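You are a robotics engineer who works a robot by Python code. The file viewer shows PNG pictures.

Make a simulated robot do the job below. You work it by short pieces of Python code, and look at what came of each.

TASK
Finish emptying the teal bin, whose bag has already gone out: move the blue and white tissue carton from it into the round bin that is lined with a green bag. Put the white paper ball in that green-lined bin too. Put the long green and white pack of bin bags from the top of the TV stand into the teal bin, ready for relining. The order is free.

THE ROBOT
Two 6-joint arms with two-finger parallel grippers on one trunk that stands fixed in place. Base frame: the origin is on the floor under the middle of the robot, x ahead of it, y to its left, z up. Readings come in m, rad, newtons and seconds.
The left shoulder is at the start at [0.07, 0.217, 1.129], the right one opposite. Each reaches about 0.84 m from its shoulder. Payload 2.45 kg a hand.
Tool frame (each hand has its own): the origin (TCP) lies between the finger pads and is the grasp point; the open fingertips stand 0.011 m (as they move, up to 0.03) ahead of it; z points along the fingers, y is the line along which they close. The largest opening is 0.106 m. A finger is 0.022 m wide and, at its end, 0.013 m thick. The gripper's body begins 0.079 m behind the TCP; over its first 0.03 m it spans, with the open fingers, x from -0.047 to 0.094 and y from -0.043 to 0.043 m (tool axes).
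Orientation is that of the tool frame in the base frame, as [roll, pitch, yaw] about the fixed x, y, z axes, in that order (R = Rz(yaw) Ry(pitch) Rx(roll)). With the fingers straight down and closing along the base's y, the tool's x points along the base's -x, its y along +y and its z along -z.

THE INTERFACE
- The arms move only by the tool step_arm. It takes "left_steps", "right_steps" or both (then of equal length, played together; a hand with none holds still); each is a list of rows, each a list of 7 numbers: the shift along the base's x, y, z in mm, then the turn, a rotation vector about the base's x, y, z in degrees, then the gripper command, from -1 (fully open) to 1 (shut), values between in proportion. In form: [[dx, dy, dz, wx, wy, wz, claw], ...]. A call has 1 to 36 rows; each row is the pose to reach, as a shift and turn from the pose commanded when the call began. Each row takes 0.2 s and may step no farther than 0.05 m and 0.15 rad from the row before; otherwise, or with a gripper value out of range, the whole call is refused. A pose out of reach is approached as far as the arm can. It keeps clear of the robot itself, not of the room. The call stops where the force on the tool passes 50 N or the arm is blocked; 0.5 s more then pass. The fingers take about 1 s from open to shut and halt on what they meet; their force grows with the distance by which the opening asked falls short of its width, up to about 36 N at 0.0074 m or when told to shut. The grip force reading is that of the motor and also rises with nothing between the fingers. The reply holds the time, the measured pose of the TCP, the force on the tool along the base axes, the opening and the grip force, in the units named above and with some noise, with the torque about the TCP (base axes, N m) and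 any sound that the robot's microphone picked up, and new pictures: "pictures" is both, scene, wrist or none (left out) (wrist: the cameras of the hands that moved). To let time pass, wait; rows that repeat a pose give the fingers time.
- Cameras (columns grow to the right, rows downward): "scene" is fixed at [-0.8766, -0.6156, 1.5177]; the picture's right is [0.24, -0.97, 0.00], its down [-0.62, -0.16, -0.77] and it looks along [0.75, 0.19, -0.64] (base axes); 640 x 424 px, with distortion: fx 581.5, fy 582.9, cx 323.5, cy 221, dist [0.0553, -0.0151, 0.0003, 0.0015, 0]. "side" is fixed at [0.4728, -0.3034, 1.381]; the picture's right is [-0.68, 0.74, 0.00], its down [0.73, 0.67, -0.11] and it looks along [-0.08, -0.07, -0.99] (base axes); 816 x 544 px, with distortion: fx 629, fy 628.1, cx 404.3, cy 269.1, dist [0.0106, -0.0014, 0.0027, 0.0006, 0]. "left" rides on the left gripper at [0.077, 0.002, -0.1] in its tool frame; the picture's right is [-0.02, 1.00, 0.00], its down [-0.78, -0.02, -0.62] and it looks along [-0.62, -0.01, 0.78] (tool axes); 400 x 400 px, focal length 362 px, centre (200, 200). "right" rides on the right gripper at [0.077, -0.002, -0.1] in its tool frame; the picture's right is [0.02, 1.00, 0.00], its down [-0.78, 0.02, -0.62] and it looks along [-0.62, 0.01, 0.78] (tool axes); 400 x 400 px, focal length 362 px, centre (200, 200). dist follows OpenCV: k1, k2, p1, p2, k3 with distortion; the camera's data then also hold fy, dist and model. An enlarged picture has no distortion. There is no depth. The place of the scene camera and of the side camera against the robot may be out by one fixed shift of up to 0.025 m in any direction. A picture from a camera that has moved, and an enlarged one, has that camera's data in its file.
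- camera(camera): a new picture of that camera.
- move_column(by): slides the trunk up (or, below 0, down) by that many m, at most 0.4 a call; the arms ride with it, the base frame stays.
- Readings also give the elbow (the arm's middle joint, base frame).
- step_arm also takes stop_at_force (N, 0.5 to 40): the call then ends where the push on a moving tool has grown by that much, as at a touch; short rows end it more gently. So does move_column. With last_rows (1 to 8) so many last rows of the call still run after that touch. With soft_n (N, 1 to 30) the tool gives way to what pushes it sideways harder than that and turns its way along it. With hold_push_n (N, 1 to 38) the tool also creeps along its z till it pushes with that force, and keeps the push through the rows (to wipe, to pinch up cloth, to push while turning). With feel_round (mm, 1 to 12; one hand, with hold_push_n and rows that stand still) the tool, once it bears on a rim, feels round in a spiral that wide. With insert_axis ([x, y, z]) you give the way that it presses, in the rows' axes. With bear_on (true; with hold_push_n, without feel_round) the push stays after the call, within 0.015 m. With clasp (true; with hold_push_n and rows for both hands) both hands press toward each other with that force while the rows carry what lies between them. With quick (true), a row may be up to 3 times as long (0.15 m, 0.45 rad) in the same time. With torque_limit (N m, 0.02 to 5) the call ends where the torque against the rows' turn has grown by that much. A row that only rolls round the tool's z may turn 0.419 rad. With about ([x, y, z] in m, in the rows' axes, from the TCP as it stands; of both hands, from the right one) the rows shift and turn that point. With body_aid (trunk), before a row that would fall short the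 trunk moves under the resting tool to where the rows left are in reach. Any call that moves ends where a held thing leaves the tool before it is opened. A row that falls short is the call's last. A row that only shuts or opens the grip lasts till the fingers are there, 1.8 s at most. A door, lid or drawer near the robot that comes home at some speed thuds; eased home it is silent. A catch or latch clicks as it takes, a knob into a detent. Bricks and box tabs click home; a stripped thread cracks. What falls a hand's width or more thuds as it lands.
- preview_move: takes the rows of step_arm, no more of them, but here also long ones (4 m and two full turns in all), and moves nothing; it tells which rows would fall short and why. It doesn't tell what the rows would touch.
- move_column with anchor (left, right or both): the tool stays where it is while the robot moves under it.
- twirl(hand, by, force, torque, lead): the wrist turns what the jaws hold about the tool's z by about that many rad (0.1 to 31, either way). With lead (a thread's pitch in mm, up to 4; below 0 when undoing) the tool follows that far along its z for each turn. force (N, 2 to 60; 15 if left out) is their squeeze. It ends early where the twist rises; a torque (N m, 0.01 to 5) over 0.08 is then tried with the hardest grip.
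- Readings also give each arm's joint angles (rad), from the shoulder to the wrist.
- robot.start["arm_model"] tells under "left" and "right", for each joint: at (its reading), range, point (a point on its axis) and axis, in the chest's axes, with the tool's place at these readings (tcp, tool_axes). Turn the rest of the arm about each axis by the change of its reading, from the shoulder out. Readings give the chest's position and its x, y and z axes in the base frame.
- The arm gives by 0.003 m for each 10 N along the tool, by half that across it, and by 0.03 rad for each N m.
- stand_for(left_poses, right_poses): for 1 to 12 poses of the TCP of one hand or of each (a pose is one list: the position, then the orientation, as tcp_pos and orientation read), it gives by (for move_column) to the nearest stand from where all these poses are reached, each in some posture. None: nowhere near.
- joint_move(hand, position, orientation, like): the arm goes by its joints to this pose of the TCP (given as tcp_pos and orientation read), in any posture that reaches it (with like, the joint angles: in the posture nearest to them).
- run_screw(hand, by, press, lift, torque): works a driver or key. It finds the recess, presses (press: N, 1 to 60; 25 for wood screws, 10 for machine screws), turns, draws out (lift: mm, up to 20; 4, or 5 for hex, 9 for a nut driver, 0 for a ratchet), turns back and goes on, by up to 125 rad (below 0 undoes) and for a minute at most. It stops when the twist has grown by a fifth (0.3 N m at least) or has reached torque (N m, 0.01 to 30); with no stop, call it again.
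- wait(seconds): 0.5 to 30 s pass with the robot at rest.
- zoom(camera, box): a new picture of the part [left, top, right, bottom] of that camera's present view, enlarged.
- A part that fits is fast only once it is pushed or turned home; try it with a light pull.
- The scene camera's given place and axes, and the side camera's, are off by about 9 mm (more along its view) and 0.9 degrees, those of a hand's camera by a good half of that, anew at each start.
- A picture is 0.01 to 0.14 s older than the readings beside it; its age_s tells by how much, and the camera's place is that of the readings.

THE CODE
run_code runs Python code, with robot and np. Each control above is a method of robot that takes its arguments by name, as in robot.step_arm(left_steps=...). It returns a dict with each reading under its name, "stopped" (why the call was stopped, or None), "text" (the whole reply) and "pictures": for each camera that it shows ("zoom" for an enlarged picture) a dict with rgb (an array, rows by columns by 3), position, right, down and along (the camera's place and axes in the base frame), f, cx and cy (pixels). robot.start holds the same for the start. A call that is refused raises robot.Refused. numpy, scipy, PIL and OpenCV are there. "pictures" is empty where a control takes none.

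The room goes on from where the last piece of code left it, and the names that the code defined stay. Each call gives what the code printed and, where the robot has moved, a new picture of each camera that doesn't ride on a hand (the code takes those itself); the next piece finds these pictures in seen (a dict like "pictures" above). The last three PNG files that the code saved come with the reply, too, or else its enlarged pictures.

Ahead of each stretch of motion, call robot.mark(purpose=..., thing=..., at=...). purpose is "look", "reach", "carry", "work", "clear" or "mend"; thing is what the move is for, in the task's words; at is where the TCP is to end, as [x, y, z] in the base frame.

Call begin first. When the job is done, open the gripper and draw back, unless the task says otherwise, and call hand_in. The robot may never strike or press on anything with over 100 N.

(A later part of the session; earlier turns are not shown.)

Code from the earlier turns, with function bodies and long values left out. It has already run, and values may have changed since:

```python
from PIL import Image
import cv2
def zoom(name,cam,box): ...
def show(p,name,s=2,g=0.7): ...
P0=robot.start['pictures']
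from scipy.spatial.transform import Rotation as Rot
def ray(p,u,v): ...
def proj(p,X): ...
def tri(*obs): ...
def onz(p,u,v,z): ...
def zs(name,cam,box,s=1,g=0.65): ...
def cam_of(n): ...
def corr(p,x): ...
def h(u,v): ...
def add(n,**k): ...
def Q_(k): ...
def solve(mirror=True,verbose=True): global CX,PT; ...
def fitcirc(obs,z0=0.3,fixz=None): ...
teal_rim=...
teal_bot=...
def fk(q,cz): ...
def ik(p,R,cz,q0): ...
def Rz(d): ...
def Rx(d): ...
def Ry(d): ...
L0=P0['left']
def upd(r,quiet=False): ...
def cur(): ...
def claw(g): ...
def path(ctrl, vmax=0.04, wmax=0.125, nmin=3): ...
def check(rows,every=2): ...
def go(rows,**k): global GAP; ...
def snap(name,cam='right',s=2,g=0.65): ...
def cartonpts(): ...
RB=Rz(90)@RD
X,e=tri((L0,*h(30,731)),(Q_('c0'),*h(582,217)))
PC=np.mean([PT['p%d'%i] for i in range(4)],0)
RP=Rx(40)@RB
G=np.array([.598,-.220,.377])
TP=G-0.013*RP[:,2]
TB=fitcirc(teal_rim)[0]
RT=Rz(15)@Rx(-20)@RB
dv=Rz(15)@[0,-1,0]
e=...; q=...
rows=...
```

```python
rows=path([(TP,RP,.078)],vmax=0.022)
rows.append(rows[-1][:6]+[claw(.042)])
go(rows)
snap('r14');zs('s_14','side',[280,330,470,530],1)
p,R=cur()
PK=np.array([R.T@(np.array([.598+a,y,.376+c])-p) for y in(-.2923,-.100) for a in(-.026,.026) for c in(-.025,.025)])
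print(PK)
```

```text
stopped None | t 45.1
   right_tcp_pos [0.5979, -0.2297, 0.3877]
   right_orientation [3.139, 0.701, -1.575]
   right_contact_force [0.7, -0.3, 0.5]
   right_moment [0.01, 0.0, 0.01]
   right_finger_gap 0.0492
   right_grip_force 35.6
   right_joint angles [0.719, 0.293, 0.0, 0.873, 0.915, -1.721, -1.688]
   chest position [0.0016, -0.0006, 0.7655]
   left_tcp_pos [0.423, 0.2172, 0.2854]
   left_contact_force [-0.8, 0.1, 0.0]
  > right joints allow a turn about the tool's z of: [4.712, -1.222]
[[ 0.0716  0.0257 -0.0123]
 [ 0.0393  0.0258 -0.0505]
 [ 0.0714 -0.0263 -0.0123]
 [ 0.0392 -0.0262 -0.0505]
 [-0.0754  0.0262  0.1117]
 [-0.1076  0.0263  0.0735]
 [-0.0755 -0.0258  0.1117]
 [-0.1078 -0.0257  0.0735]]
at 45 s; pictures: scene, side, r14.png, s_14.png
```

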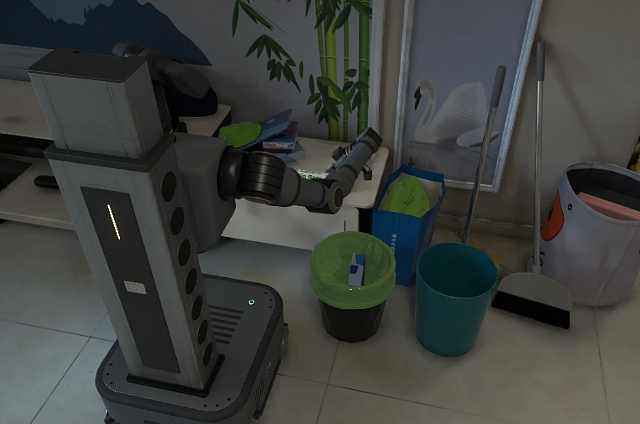

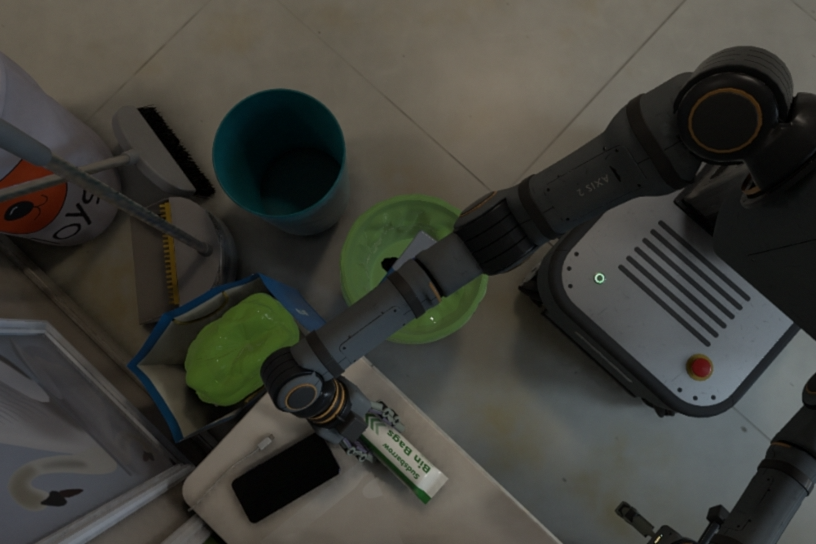

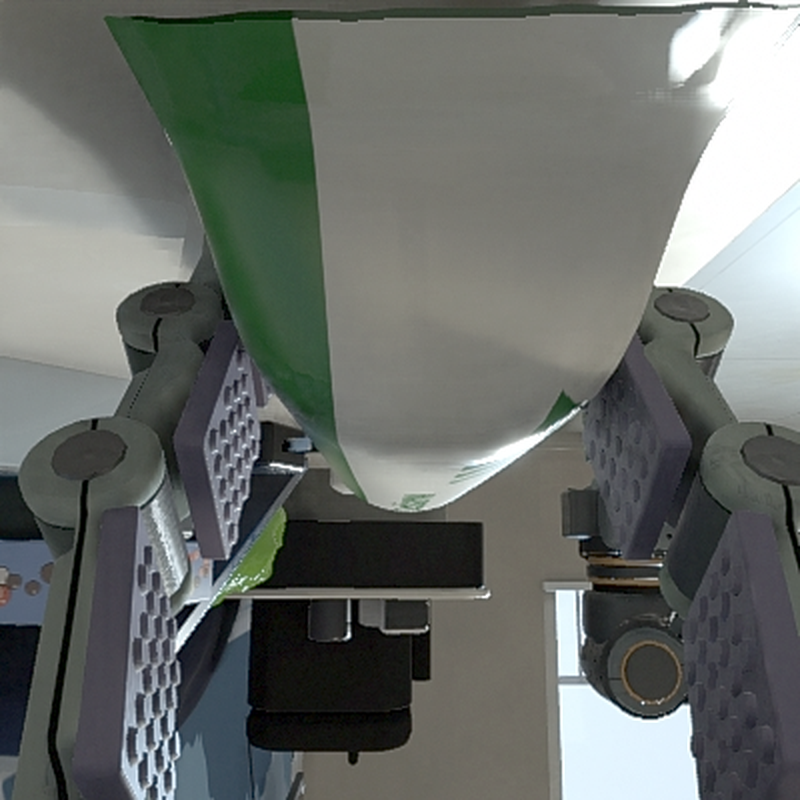

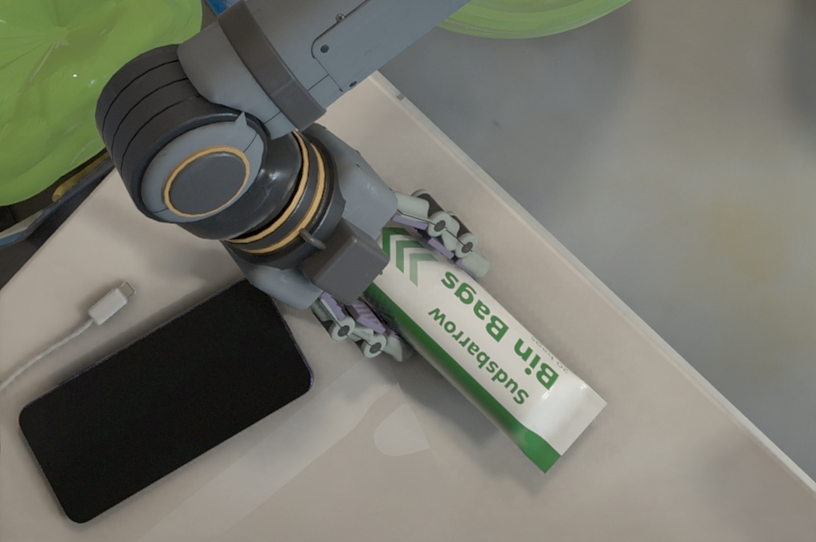

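```python
def box(xr,yr,zr,n=4): return np.array([[a,b,c] for a in np.linspace(*xr,n) for b in np.linspace(*yr,n) for c in np.linspace(*zr,n)])
def body(g=.05):
    th=np.linspace(0,2*np.pi,16)
    return {'pack':np.vstack([PK[:4]*(1-s)+PK[4:]*s for s in np.linspace(0,1,12)]),
    'cam':np.array([[x,y,z] for x,z in[(.075,-.083),(.096,-.1),(.078,-.122),(.057,-.105)] for y in(-.018,.018)]),
    'body':np.vstack([box((-.028,.028),(-.043,.043),(-.125,-.079)),box((-.055,-.03),(-.022,.022),(-.14,-.09))]),
    'wrist':np.array([[r*np.cos(t),r*np.sin(t),z] for z,r in[(-.13,.04),(-.16,.04),(-.19,.047),(-.217,.052),(-.25,.045)] for t in th]),
    'fing':box((-.012,.012),(-g/2-.024,g/2+.024),(-.05,.028))}
def clear(p,R,g=.05):
    out={}
    for n,B in body(g).items():
        W=p+B@R.T;x,y,z=W.T
        tv=np.linalg.norm(np.c_[np.maximum(.525-x,0),np.maximum(-.39-y,0),np.maximum(z-.351,0)],axis=1)
        bag=np.linalg.norm(np.c_[np.maximum(.54-x,0),np.maximum(np.abs(y+.5)-.11,0),np.maximum(z-.325,0)],axis=1)
        gr=np.hypot(np.maximum(np.hypot(x-.356,y+.371)-.133,0),np.maximum(z-.282,0))
        rr=np.hypot(x-TB[0],y-TB[1]);rw=.098+.018*np.clip(z,0,.294)/.294
        te=np.hypot(rr-rw,np.maximum(z-.294,0))-.002
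        hd=np.hypot(x-(.6-.05*z),y+.71)-.012
        for m,v in dict(tv=tv,bag=bag,green=gr,teal=te,handle=hd).items():
            if v.min()<out.get(m,(9,))[0]: out[m]=(round(float(v.min()),3),n)
    return out
def chk2(rows):
    p0,R0_=cur()
    for i,r in enumerate(rows):
        p=p0+np.array(r[:3])/1000;R=Rot.from_rotvec(np.radians(r[3:6])).as_matrix()@R0_
        print(i,np.round(p,3),{k:v for k,v in clear(p,R).items() if v[0]<.06})
TT=np.r_[TB[:2],0]+.033*dv;print(TT)
for z in(.25,.2,.15,.123): print(z,clear(TT+[0,0,z],RT,.07))
rows=path([([.595,-.235,.455],RP,.042),([.44,-.53,.46],Rz(8)@Rx(18)@RB,.042),(TT+[0.003,-.008,.46],Rz(15)@Rx(0)@RB,.042),(TT+[0,0,.35],Rz(15)@Rx(-14)@RB,.042),(TT+[0,0,.255],RT,.042)],vmax=.036)
check(rows);chk2(rows)
```

```text
[ 0.378  -0.7129  0.    ]
0.25 {'tv': (0.267, 'wrist'), 'bag': (0.127, 'fing'), 'green': (0.129, 'body'), 'teal': (0.014, 'pack'), 'handle': (0.136, 'fing')}
0.2 {'tv': (0.255, 'wrist'), 'bag': (0.127, 'fing'), 'green': (0.112, 'body'), 'teal': (0.011, 'pack'), 'handle': (0.139, 'fing')}
0.15 {'tv': (0.252, 'wrist'), 'bag': (0.127, 'fing'), 'green': (0.104, 'wrist'), 'teal': (0.008, 'pack'), 'handle': (0.141, 'fing')}
0.123 {'tv': (0.251, 'wrist'), 'bag': (0.127, 'fing'), 'green': (0.092, 'wrist'), 'teal': (0.006, 'pack'), 'handle': (0.143, 'fing')}
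0 [ 0.596 -0.233  0.401] [ 0.72  0.3   0.    0.9   0.92 -1.75 -1.66] err 0.000 elb [ 0.28 -0.31  0.57]
2 [ 0.574 -0.275  0.441] [ 0.67  0.41  0.    1.09  0.99 -1.87 -1.6 ] err 0.000 elb [ 0.26 -0.34  0.57]
4 [ 0.542 -0.337  0.455] [ 0.61  0.56  0.    1.19  1.06 -1.93 -1.64] err 0.000 elb [ 0.24 -0.37  0.58]
6 [ 0.509 -0.399  0.458] [ 0.53  0.71  0.    1.23  1.12 -1.94 -1.72] err 0.000 elb [ 0.21 -0.41  0.59]
8 [ 0.477 -0.463  0.459] [ 0.46  0.86  0.    1.23  1.17 -1.92 -1.83] err 0.000 elb [ 0.18 -0.44  0.61]
10 [ 0.447 -0.528  0.459] [ 0.4   1.    0.    1.18  1.19 -1.87 -1.98] err 0.000 elb [ 0.16 -0.47  0.63]
12 [ 0.421 -0.594  0.46 ] [ 0.36  1.1   0.    1.09  1.17 -1.8  -2.15] err 0.000 elb [ 0.15 -0.48  0.65]
14 [ 0.399 -0.661  0.458] [ 0.38  1.14  0.    0.95  1.08 -1.71 -2.35] err 0.000 elb [ 0.14 -0.49  0.66]
16 [ 0.381 -0.715  0.422] [ 0.27  1.17  0.    0.89  1.04 -1.48 -2.44] err 0.000 elb [ 0.13 -0.49  0.66]
18 [ 0.379 -0.714  0.351] [ 0.08  1.1   0.    0.97  0.97 -1.23 -2.33] err 0.000 elb [ 0.11 -0.48  0.64]
20 [ 0.378 -0.713  0.285] [ 0.12  0.95  0.    0.86  0.76 -1.06 -2.32] err 0.000 elb [ 0.12 -0.46  0.6 ]
22 [ 0.378 -0.713  0.255] [ 0.18  0.87  0.    0.75  0.67 -0.97 -2.35] err 0.000 elb [ 0.13 -0.45  0.58]
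23 every row is in reach
0 [ 0.596 -0.233  0.401] {'tv': (0.013, 'pack')}
1 [ 0.589 -0.247  0.424] {'tv': (0.033, 'pack')}
2 [ 0.574 -0.275  0.441] {'tv': (0.046, 'pack')}
3 [ 0.558 -0.305  0.45 ] {'tv': (0.05, 'pack')}
4 [ 0.542 -0.337  0.455] {'tv': (0.05, 'pack')}
5 [ 0.525 -0.368  0.457] {'tv': (0.047, 'pack')}
6 [ 0.509 -0.399  0.458] {'tv': (0.043, 'pack')}
7 [ 0.493 -0.431  0.458] {'tv': (0.042, 'pack')}
8 [ 0.477 -0.463  0.459] {'tv': (0.048, 'pack')}
9 [ 0.462 -0.495  0.459] {'tv': (0.059, 'pack')}
10 [ 0.447 -0.528  0.459] {}
11 [ 0.434 -0.56   0.46 ] {}
12 [ 0.421 -0.594  0.46 ] {}
13 [ 0.41  -0.627  0.46 ] {}
14 [ 0.399 -0.661  0.458] {'teal': (0.057, 'pack')}
15 [ 0.389 -0.693  0.448] {'teal': (0.059, 'pack')}
16 [ 0.381 -0.715  0.422] {}
17 [ 0.379 -0.716  0.387] {'teal': (0.05, 'pack')}
18 [ 0.379 -0.714  0.351] {'teal': (0.051, 'pack')}
19 [ 0.378 -0.713  0.316] {'teal': (0.038, 'pack')}
20 [ 0.378 -0.713  0.285] {'teal': (0.024, 'pack')}
21 [ 0.378 -0.713  0.265] {'teal': (0.015, 'pack')}
22 [ 0.378 -0.713  0.255] {'teal': (0.014, 'pack')}
at 45 s; pictures: scene, side
```

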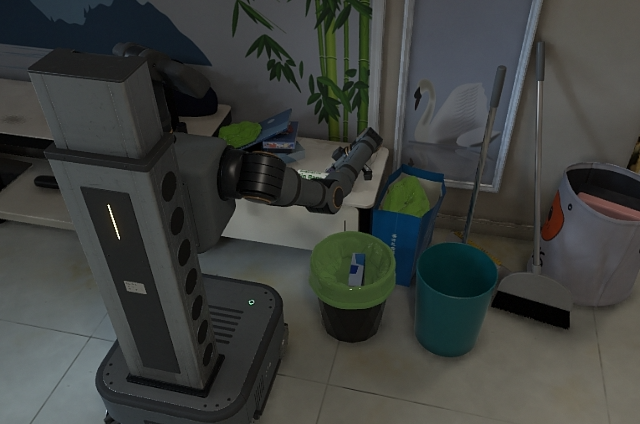

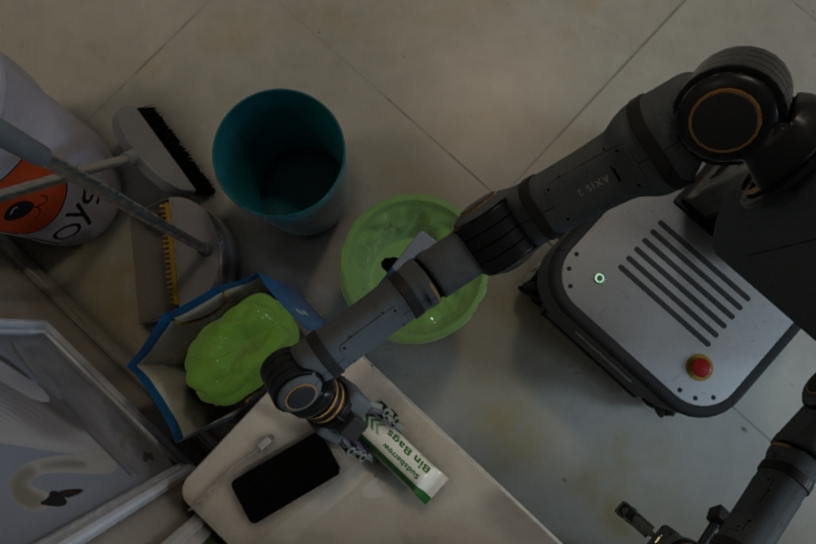

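```python
robot.mark(purpose='carry',thing='long green and white pack of bin bags',at=[float(TT[0]),float(TT[1]),0.128])
rows=path([([.595,-.235,.455],RP,.042),([.44,-.53,.46],Rz(8)@Rx(18)@RB,.042),(TT+[0.003,-.008,.455],Rz(15)@Rx(0)@RB,.042),(TT+[0,0,.35],Rz(15)@Rx(-14)@RB,.042),(TT+[0,0,.26],RT,.042)],vmax=.036)
assert 'every row' in robot.preview_move(right_steps=rows)['text']
go(rows)
snap('r15');zs('c_15','scene',[395,195,525,325],2);zs('s_15','side',[200,80,360,240],1)
```

```text
stopped None | t 51.0
   right_tcp_pos [0.3776, -0.7144, 0.2584]
   right_orientation [3.14, -0.352, -1.308]
   right_contact_force [-0.9, -0.1, -2.2]
   right_moment [-0.01, 0.03, -0.02]
   right_finger_gap 0.0492
   right_grip_force 35.6
   right_joint angles [0.147, 0.895, 0.0, 0.801, 0.686, -0.983, -2.323]
   chest position [0.0016, -0.0011, 0.7641]
   left_tcp_pos [0.423, 0.217, 0.2856]
   left_contact_force [1.0, 0.4, -0.5]
  > right joints allow a turn about the tool's z of: [5.236, -0.698]
at 51 s; pictures: scene, side, r15.png, c_15.png, s_15.png
```

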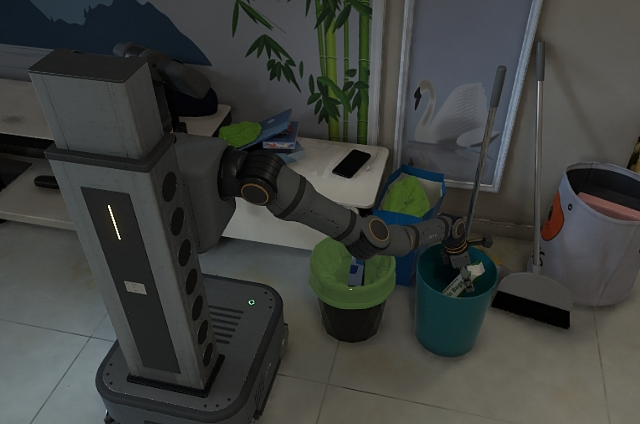

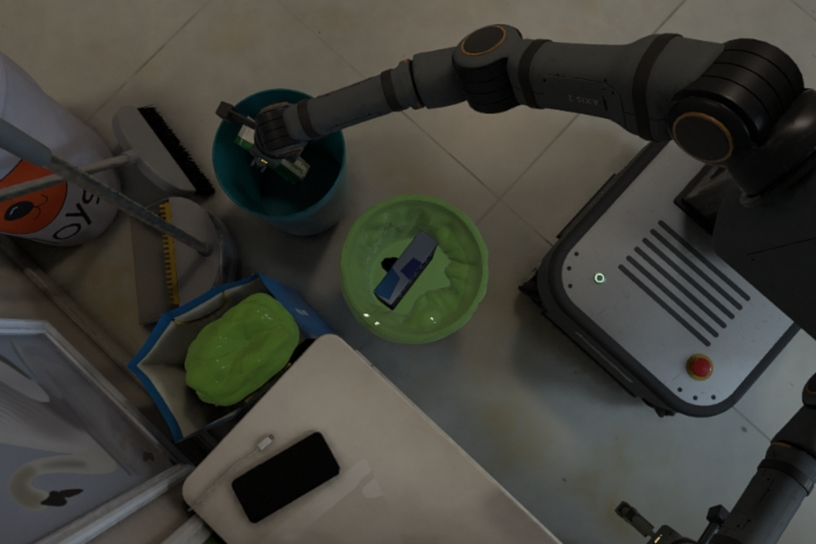

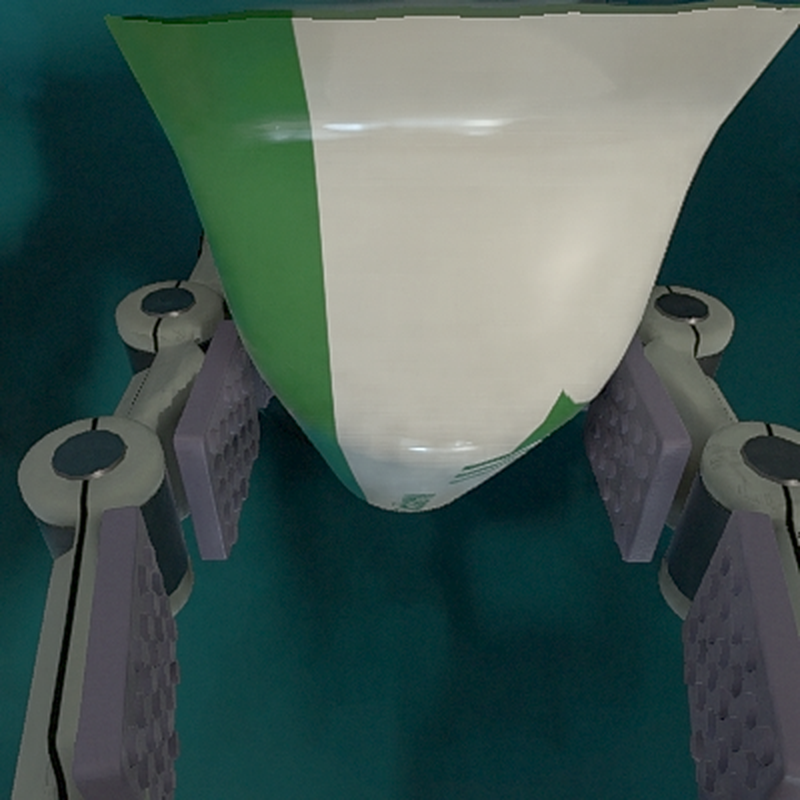

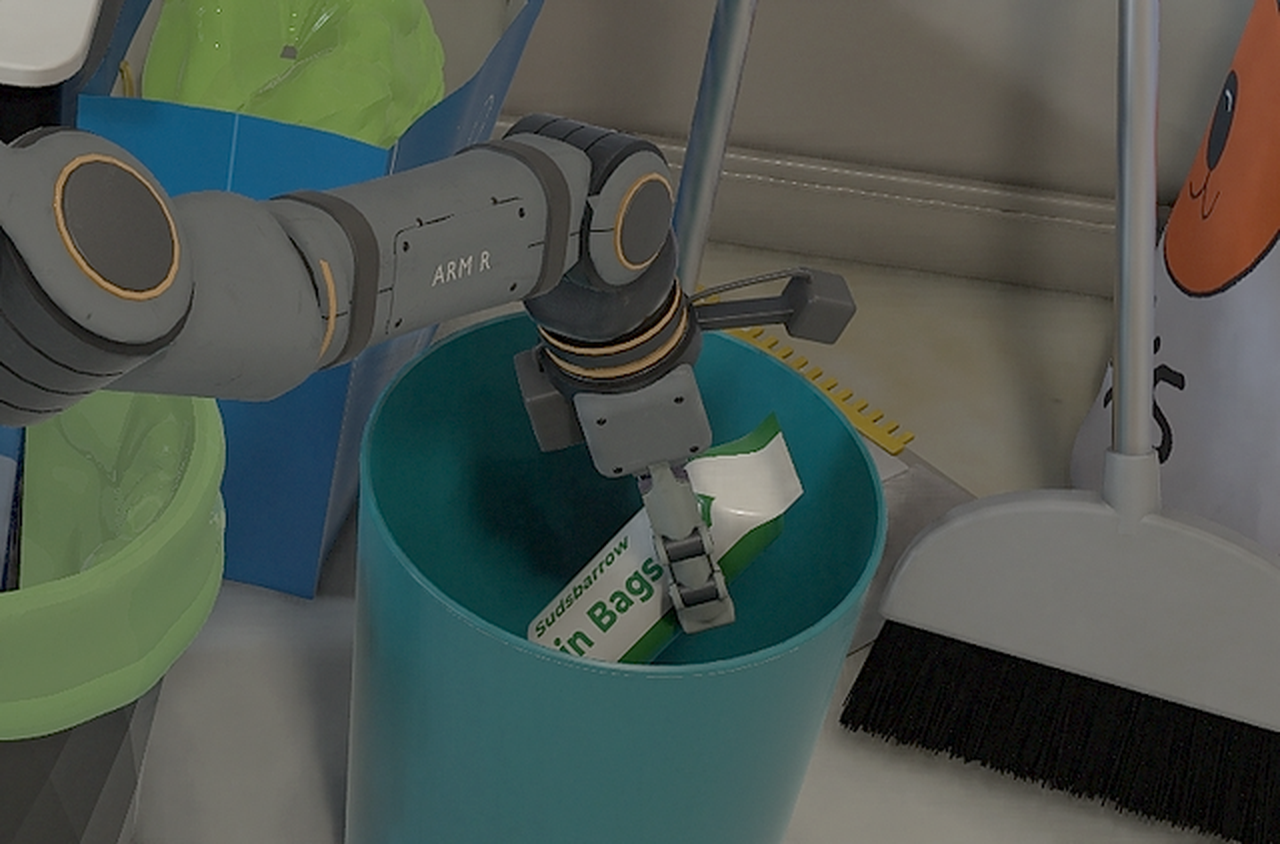

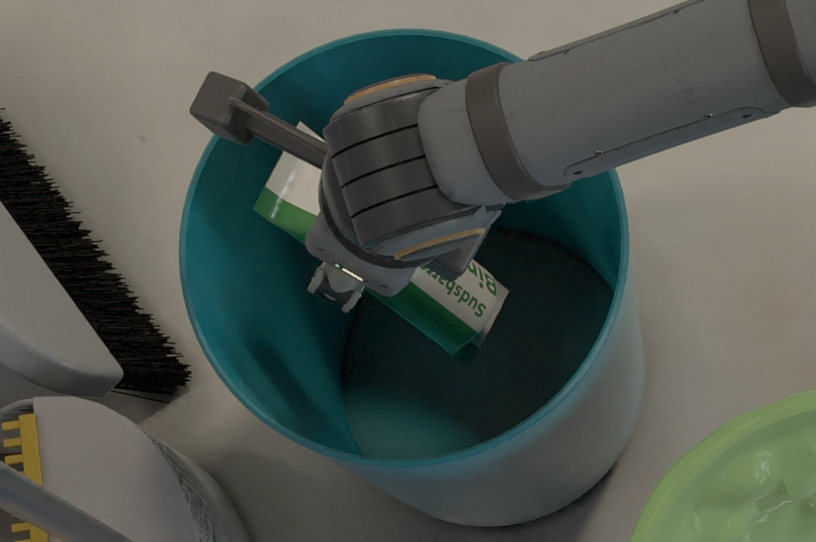

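```python
X,e=tri((Q_('s_15'),200,92),(Q_('c_15'),*h(850,305)));rc=np.linalg.norm(X[:2]-TB[:2]);print('camera edge',X,e,rc)
for s,c in[((253,209),(774,414)),((301,122),(803,490))]:
    X,e=tri((Q_('s_15'),*s),(Q_('c_15'),*h(*c)));print('crimp',X,e,np.linalg.norm(X[:2]-TB[:2]))
if rc<0.101:
    r=upd(robot.move_column(by=-0.10));print(r['left_elbow'])
    if not r['stopped'] and np.linalg.norm(r['right_contact_force'][:2])<2.5:
        rows=[[0,0,-4.4*i,0,0,0,claw(.042)] for i in range(1,11)]
        print(robot.preview_move(right_steps=rows)['text'])
        go(rows,stop_at_force=2.5)
    snap('r16');zs('c_16','scene',[395,215,525,365],2);zs('s_16','side',[200,80,360,240],1)
```

```text
camera edge [ 0.386  -0.7652  0.4031] [0.0009 0.0009] 0.08573483998728812
crimp [ 0.4078 -0.7454  0.3122] [0.0007 0.0007] 0.07488974404778355
crimp [ 0.358  -0.7588  0.3146] [0.0002 0.0002] 0.07863922493225656
stopped None | t 52.9
   right_tcp_pos [0.378, -0.7132, 0.1583]
   right_orientation [3.137, -0.349, -1.307]
   right_contact_force [-0.2, -0.3, -2.7]
   right_moment [-0.06, -0.03, 0.02]
   right_finger_gap 0.0492
   right_grip_force 35.8
   right_joint angles [0.147, 0.897, 0.0, 0.803, 0.686, -0.984, -2.325]
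   chest position [0.0015, -0.0014, 0.6647]
   left_tcp_pos [0.4226, 0.2168, 0.1852]
   left_contact_force [-1.6, -0.2, -0.3]
[0.0995, 0.2163, 0.3696]
every row is in reach
stopped stopped in row 10 (right hand): the force on the tool changed by as much as was asked; the commanded pose now lies on the row's line, as far along as the tool got | t 55.6
   right_tcp_pos [0.3776, -0.7119, 0.1202]
   right_orientation [3.137, -0.349, -1.307]
   right_contact_force [-0.1, -0.1, -2.6]
   right_moment [-0.02, 0.0, 0.05]
   right_finger_gap 0.0492
   right_grip_force 35.6
   right_joint angles [0.332, 0.794, 0.0, 0.513, 0.593, -0.853, -2.454]
   chest position [0.0015, -0.0014, 0.6646]
   left_tcp_pos [0.4224, 0.2166, 0.1848]
   left_contact_force [-0.6, -0.5, -0.2]
  > right joints allow a turn about the tool's z of: [5.411, -0.524]
  > stopped in row 10 (right hand): the force on the tool changed by as much as was asked; the commanded pose now lies on the row's line, as far along as the tool got
at 56 s; pictures: scene, side, r16.png, c_16.png, s_16.png
```

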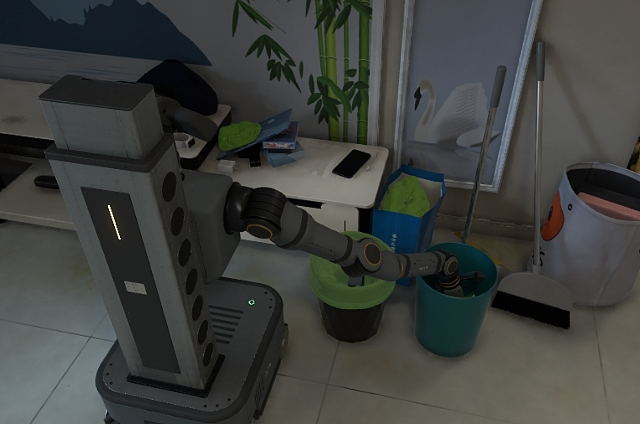

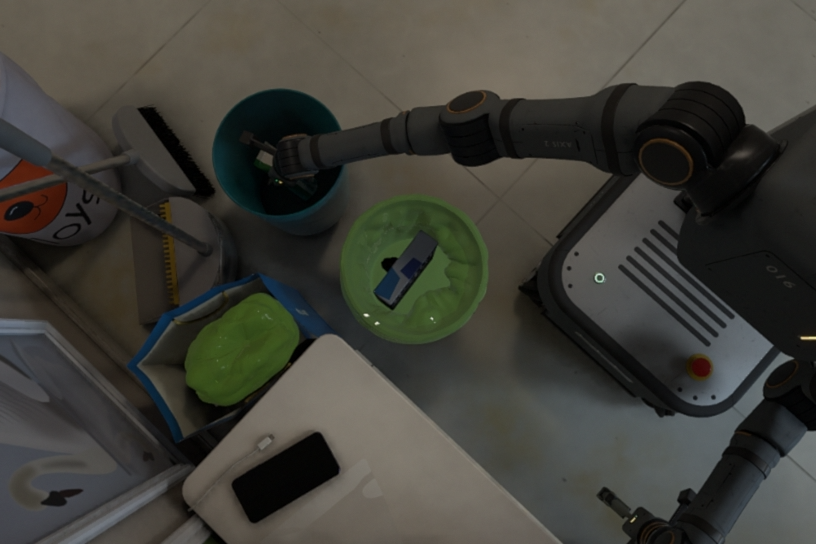

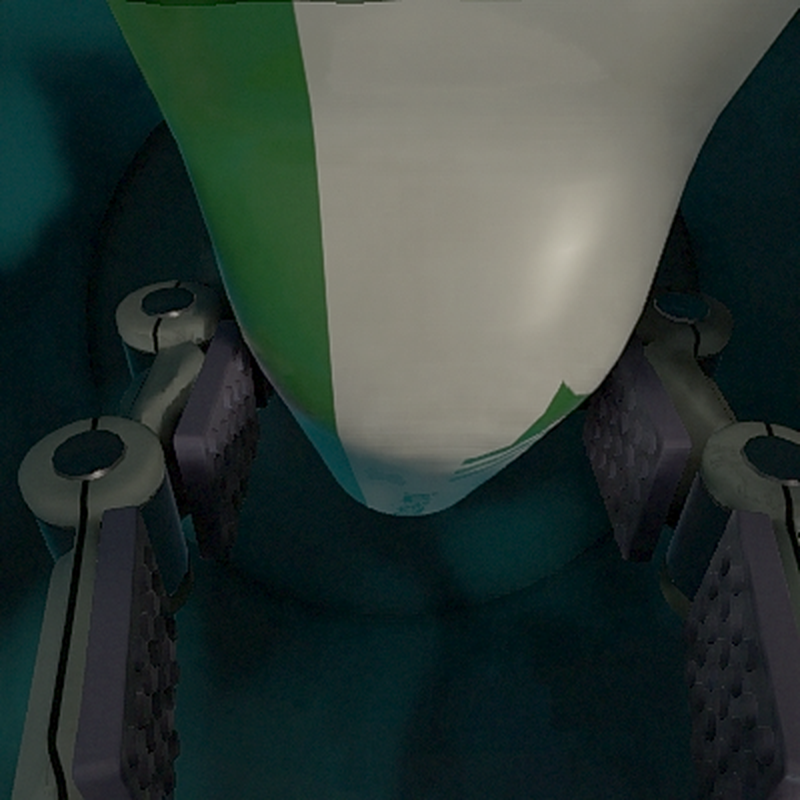

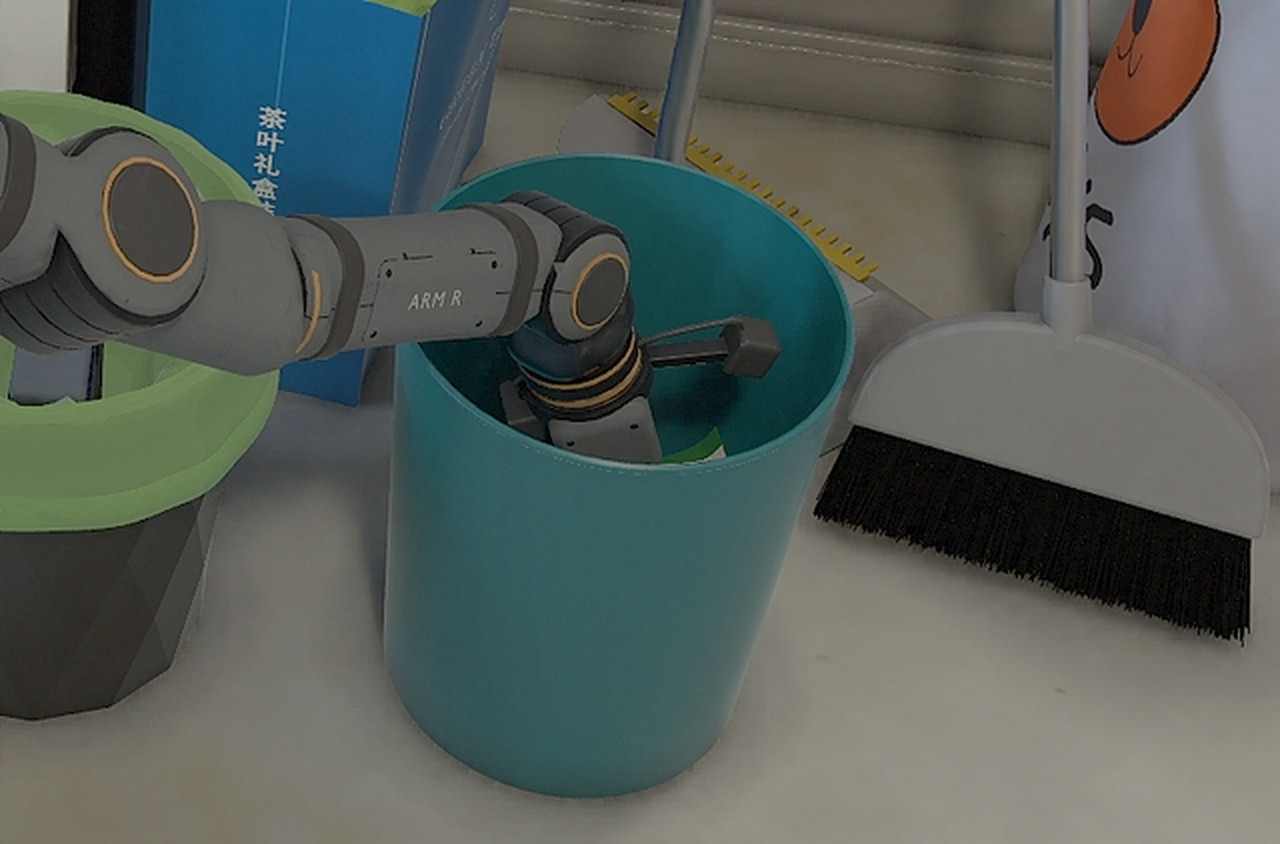

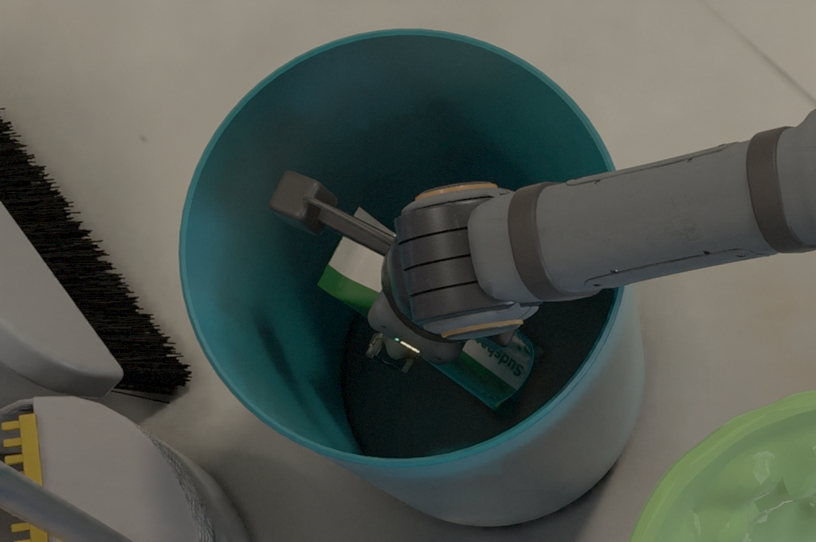

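```python
p,R=cur()
robot.mark(purpose='clear',thing='long green and white pack of bin bags',at=[float(p[0]),float(p[1]),0.44])
go([[0,0,0,0,0,0,claw(.072)]])
snap('r17')
upd(robot.move_column(by=0.32))
snap('r18');zs('s_18','side',[200,80,500,350],2)
```

```text
stopped None | t 56.4
   right_tcp_pos [0.3787, -0.7132, 0.1203]
   right_orientation [3.137, -0.349, -1.307]
   right_contact_force [0.0, -1.0, 0.3]
   right_moment [0.04, 0.01, 0.01]
   right_finger_gap 0.0718
   right_grip_force 0.1
   right_joint angles [0.347, 0.792, 0.0, 0.492, 0.59, -0.848, -2.466]
   chest position [0.0014, -0.0012, 0.6647]
   left_tcp_pos [0.4224, 0.2167, 0.1847]
   left_contact_force [-0.2, 0.7, -0.3]
  > right joints allow a turn about the tool's z of: [5.411, -0.524]
stopped None | t 60.8
   right_tcp_pos [0.3772, -0.7129, 0.4387]
   right_orientation [3.136, -0.349, -1.305]
   right_contact_force [0.4, -0.3, 0.5]
   right_moment [0.0, -0.03, -0.02]
   right_finger_gap 0.0718
   right_grip_force 0.0
   right_joint angles [0.34, 0.792, 0.0, 0.499, 0.593, -0.848, -2.463]
   chest position [0.0019, -0.0017, 0.9856]
   left_tcp_pos [0.423, 0.2172, 0.5035]
   left_contact_force [-0.3, 0.1, -0.4]
at 61 s; pictures: scene, side, r17.png, r18.png, s_18.png
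```

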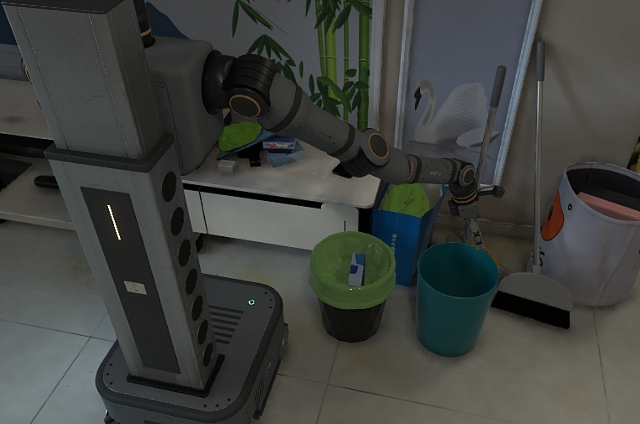

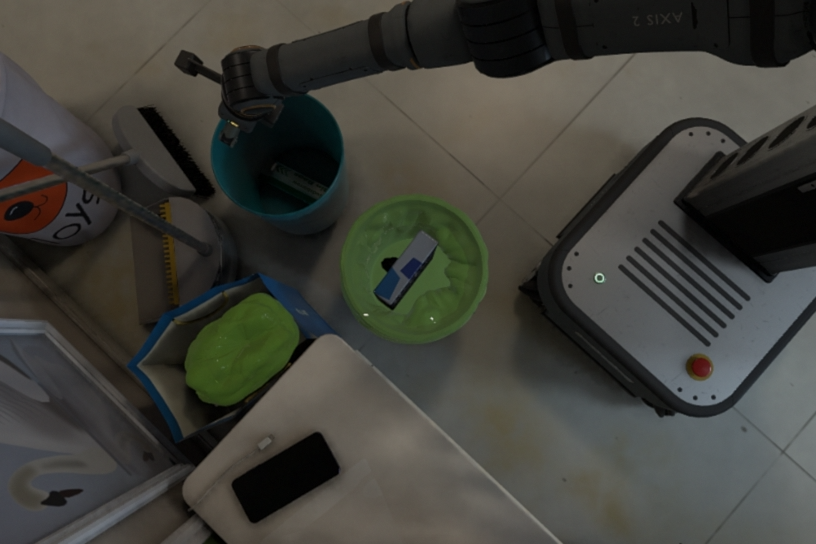

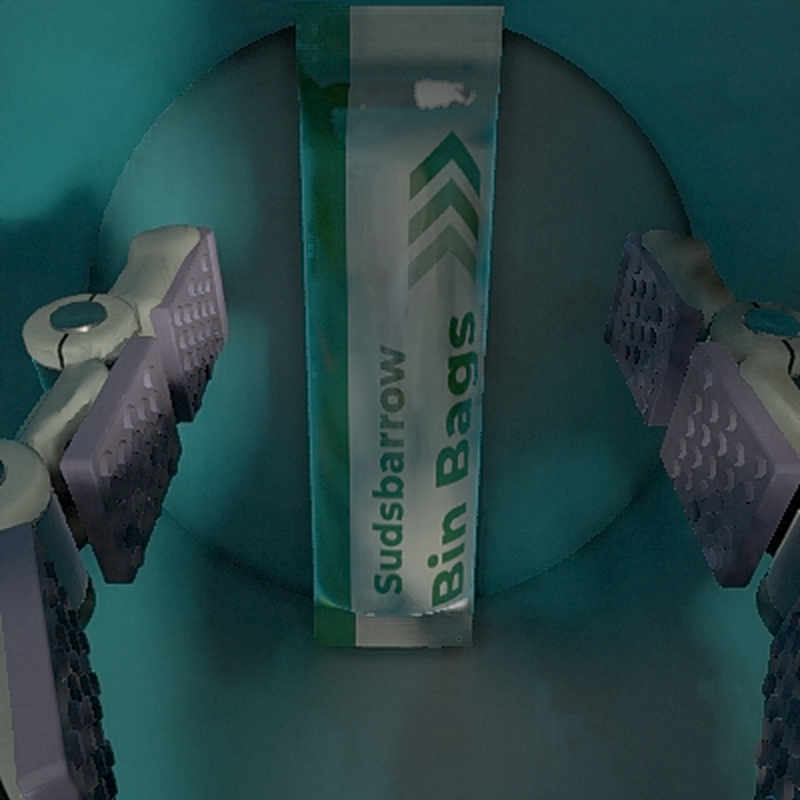

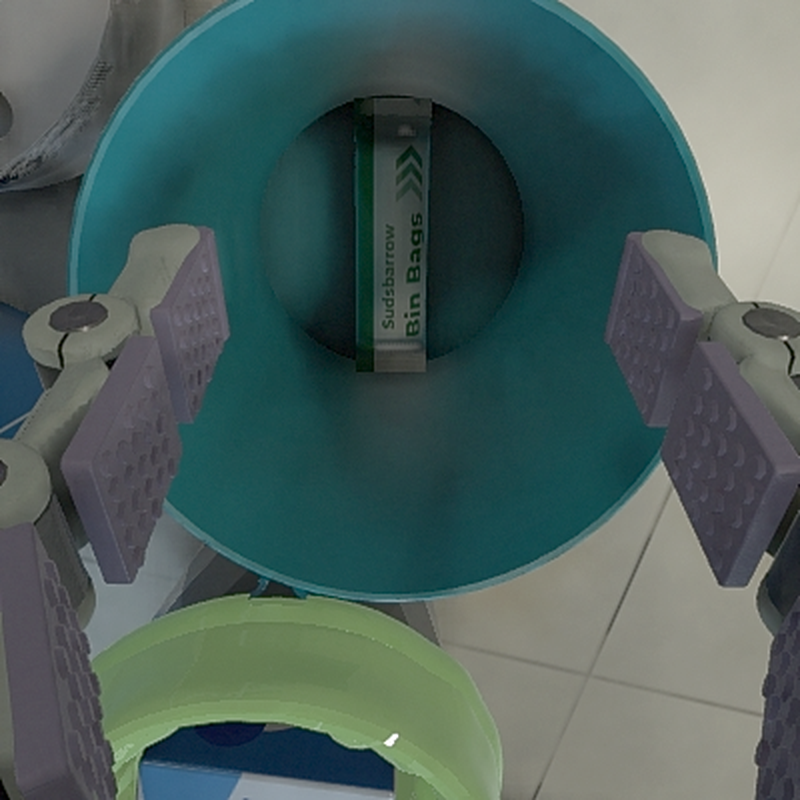

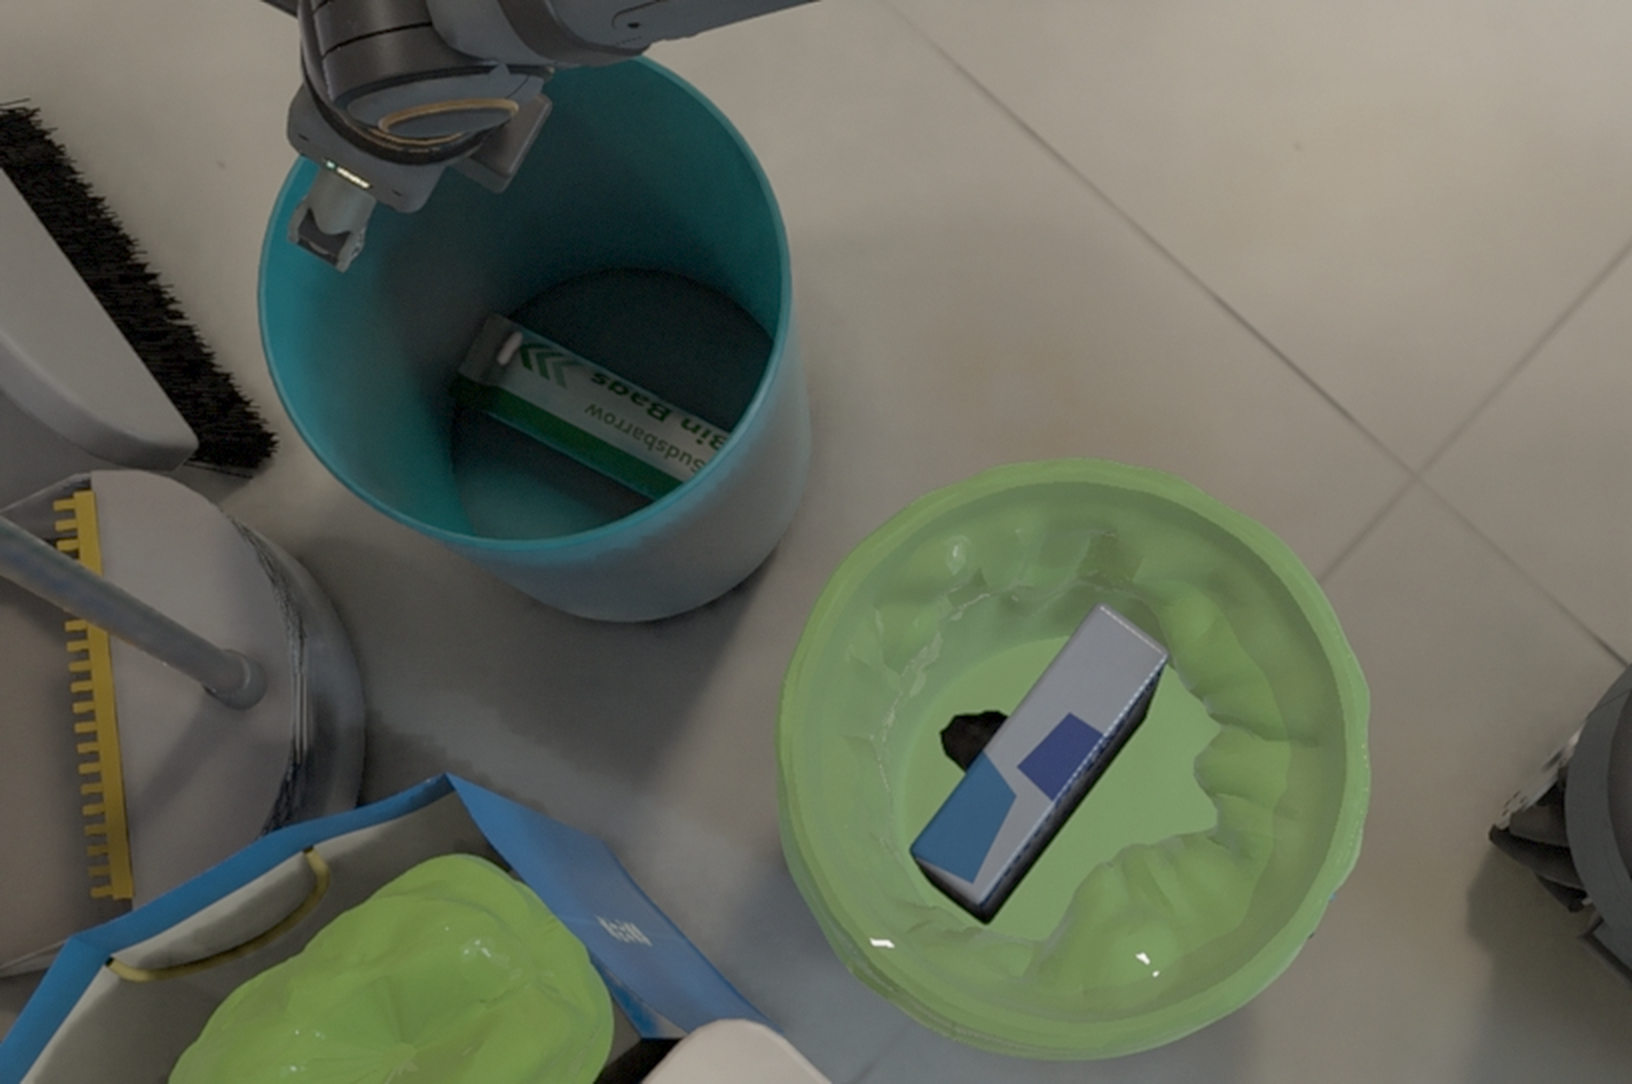

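```python
for cam in('side','scene'):
    a=P0[cam]['rgb'];b=robot.camera(camera=cam)['pictures'][cam]['rgb']
    ga,gb_=[(255*(cv2.cvtColor(x,cv2.COLOR_RGB2GRAY)/255.)**.6).astype(np.uint8) for x in(a,b)]
    Image.fromarray(np.dstack([ga,gb_,gb_])).resize((a.shape[1]*3//2,a.shape[0]*3//2)).save('diff_'+cam+'.png')
zs('s_19','side',[200,80,360,240],1)
```

```text
at 61 s; pictures: diff_side.png, diff_scene.png, s_19.png
```

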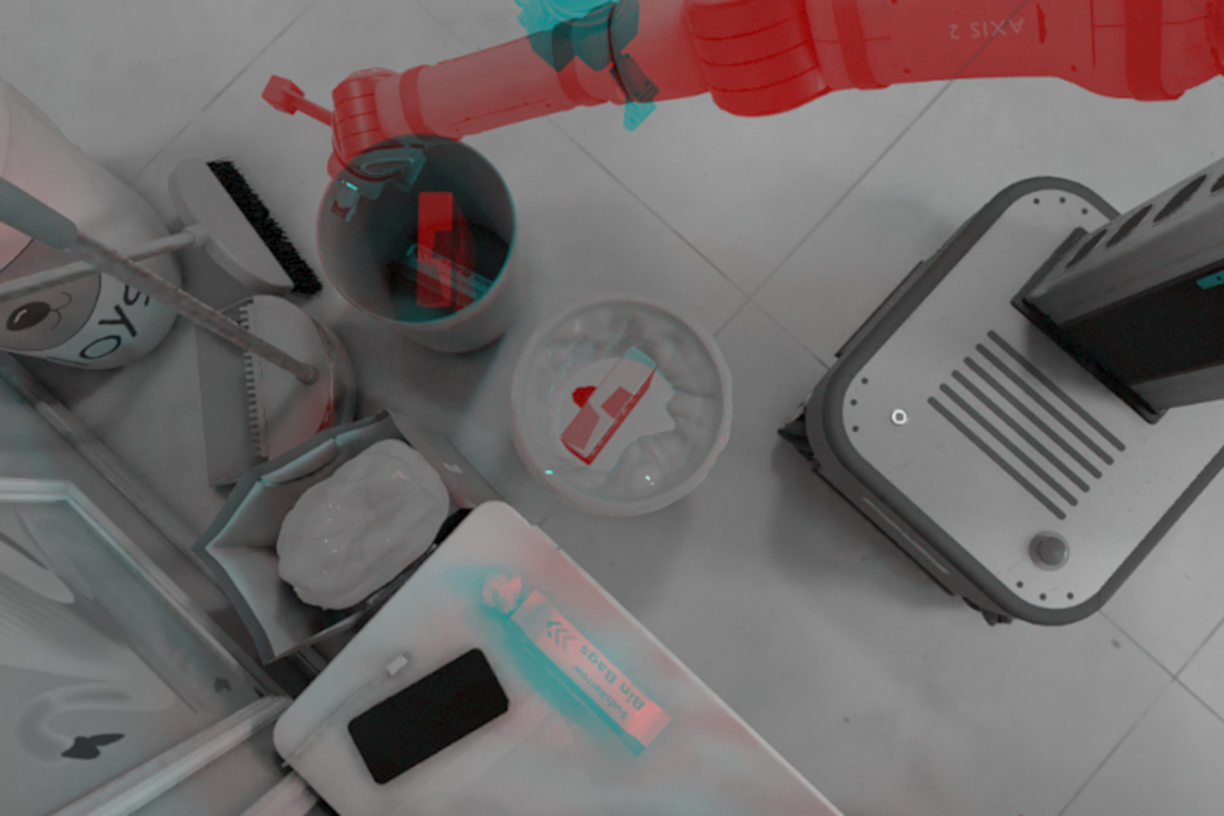

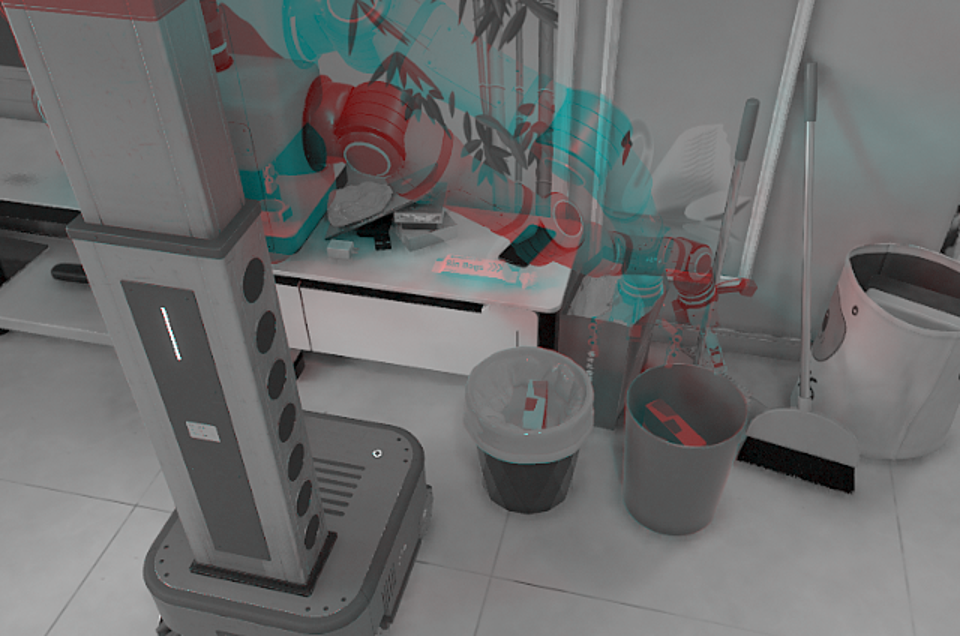

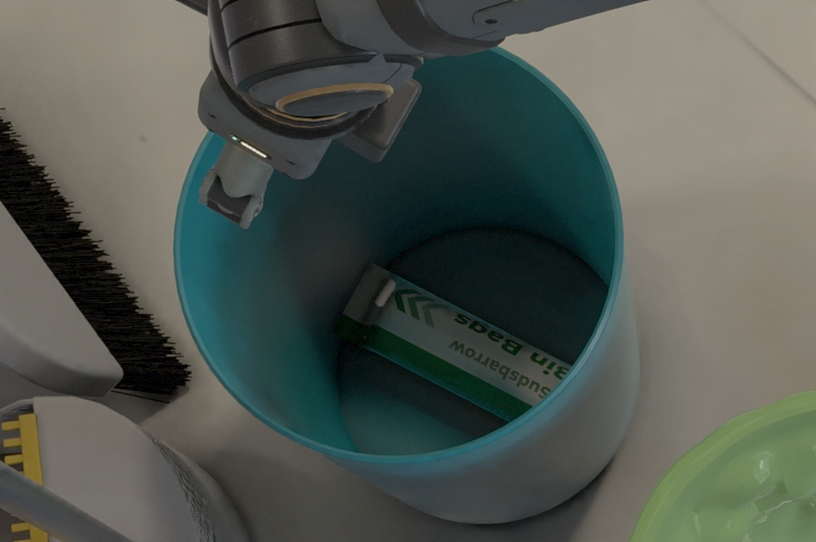

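Request:
hand_in()

```text
Handed in.
```

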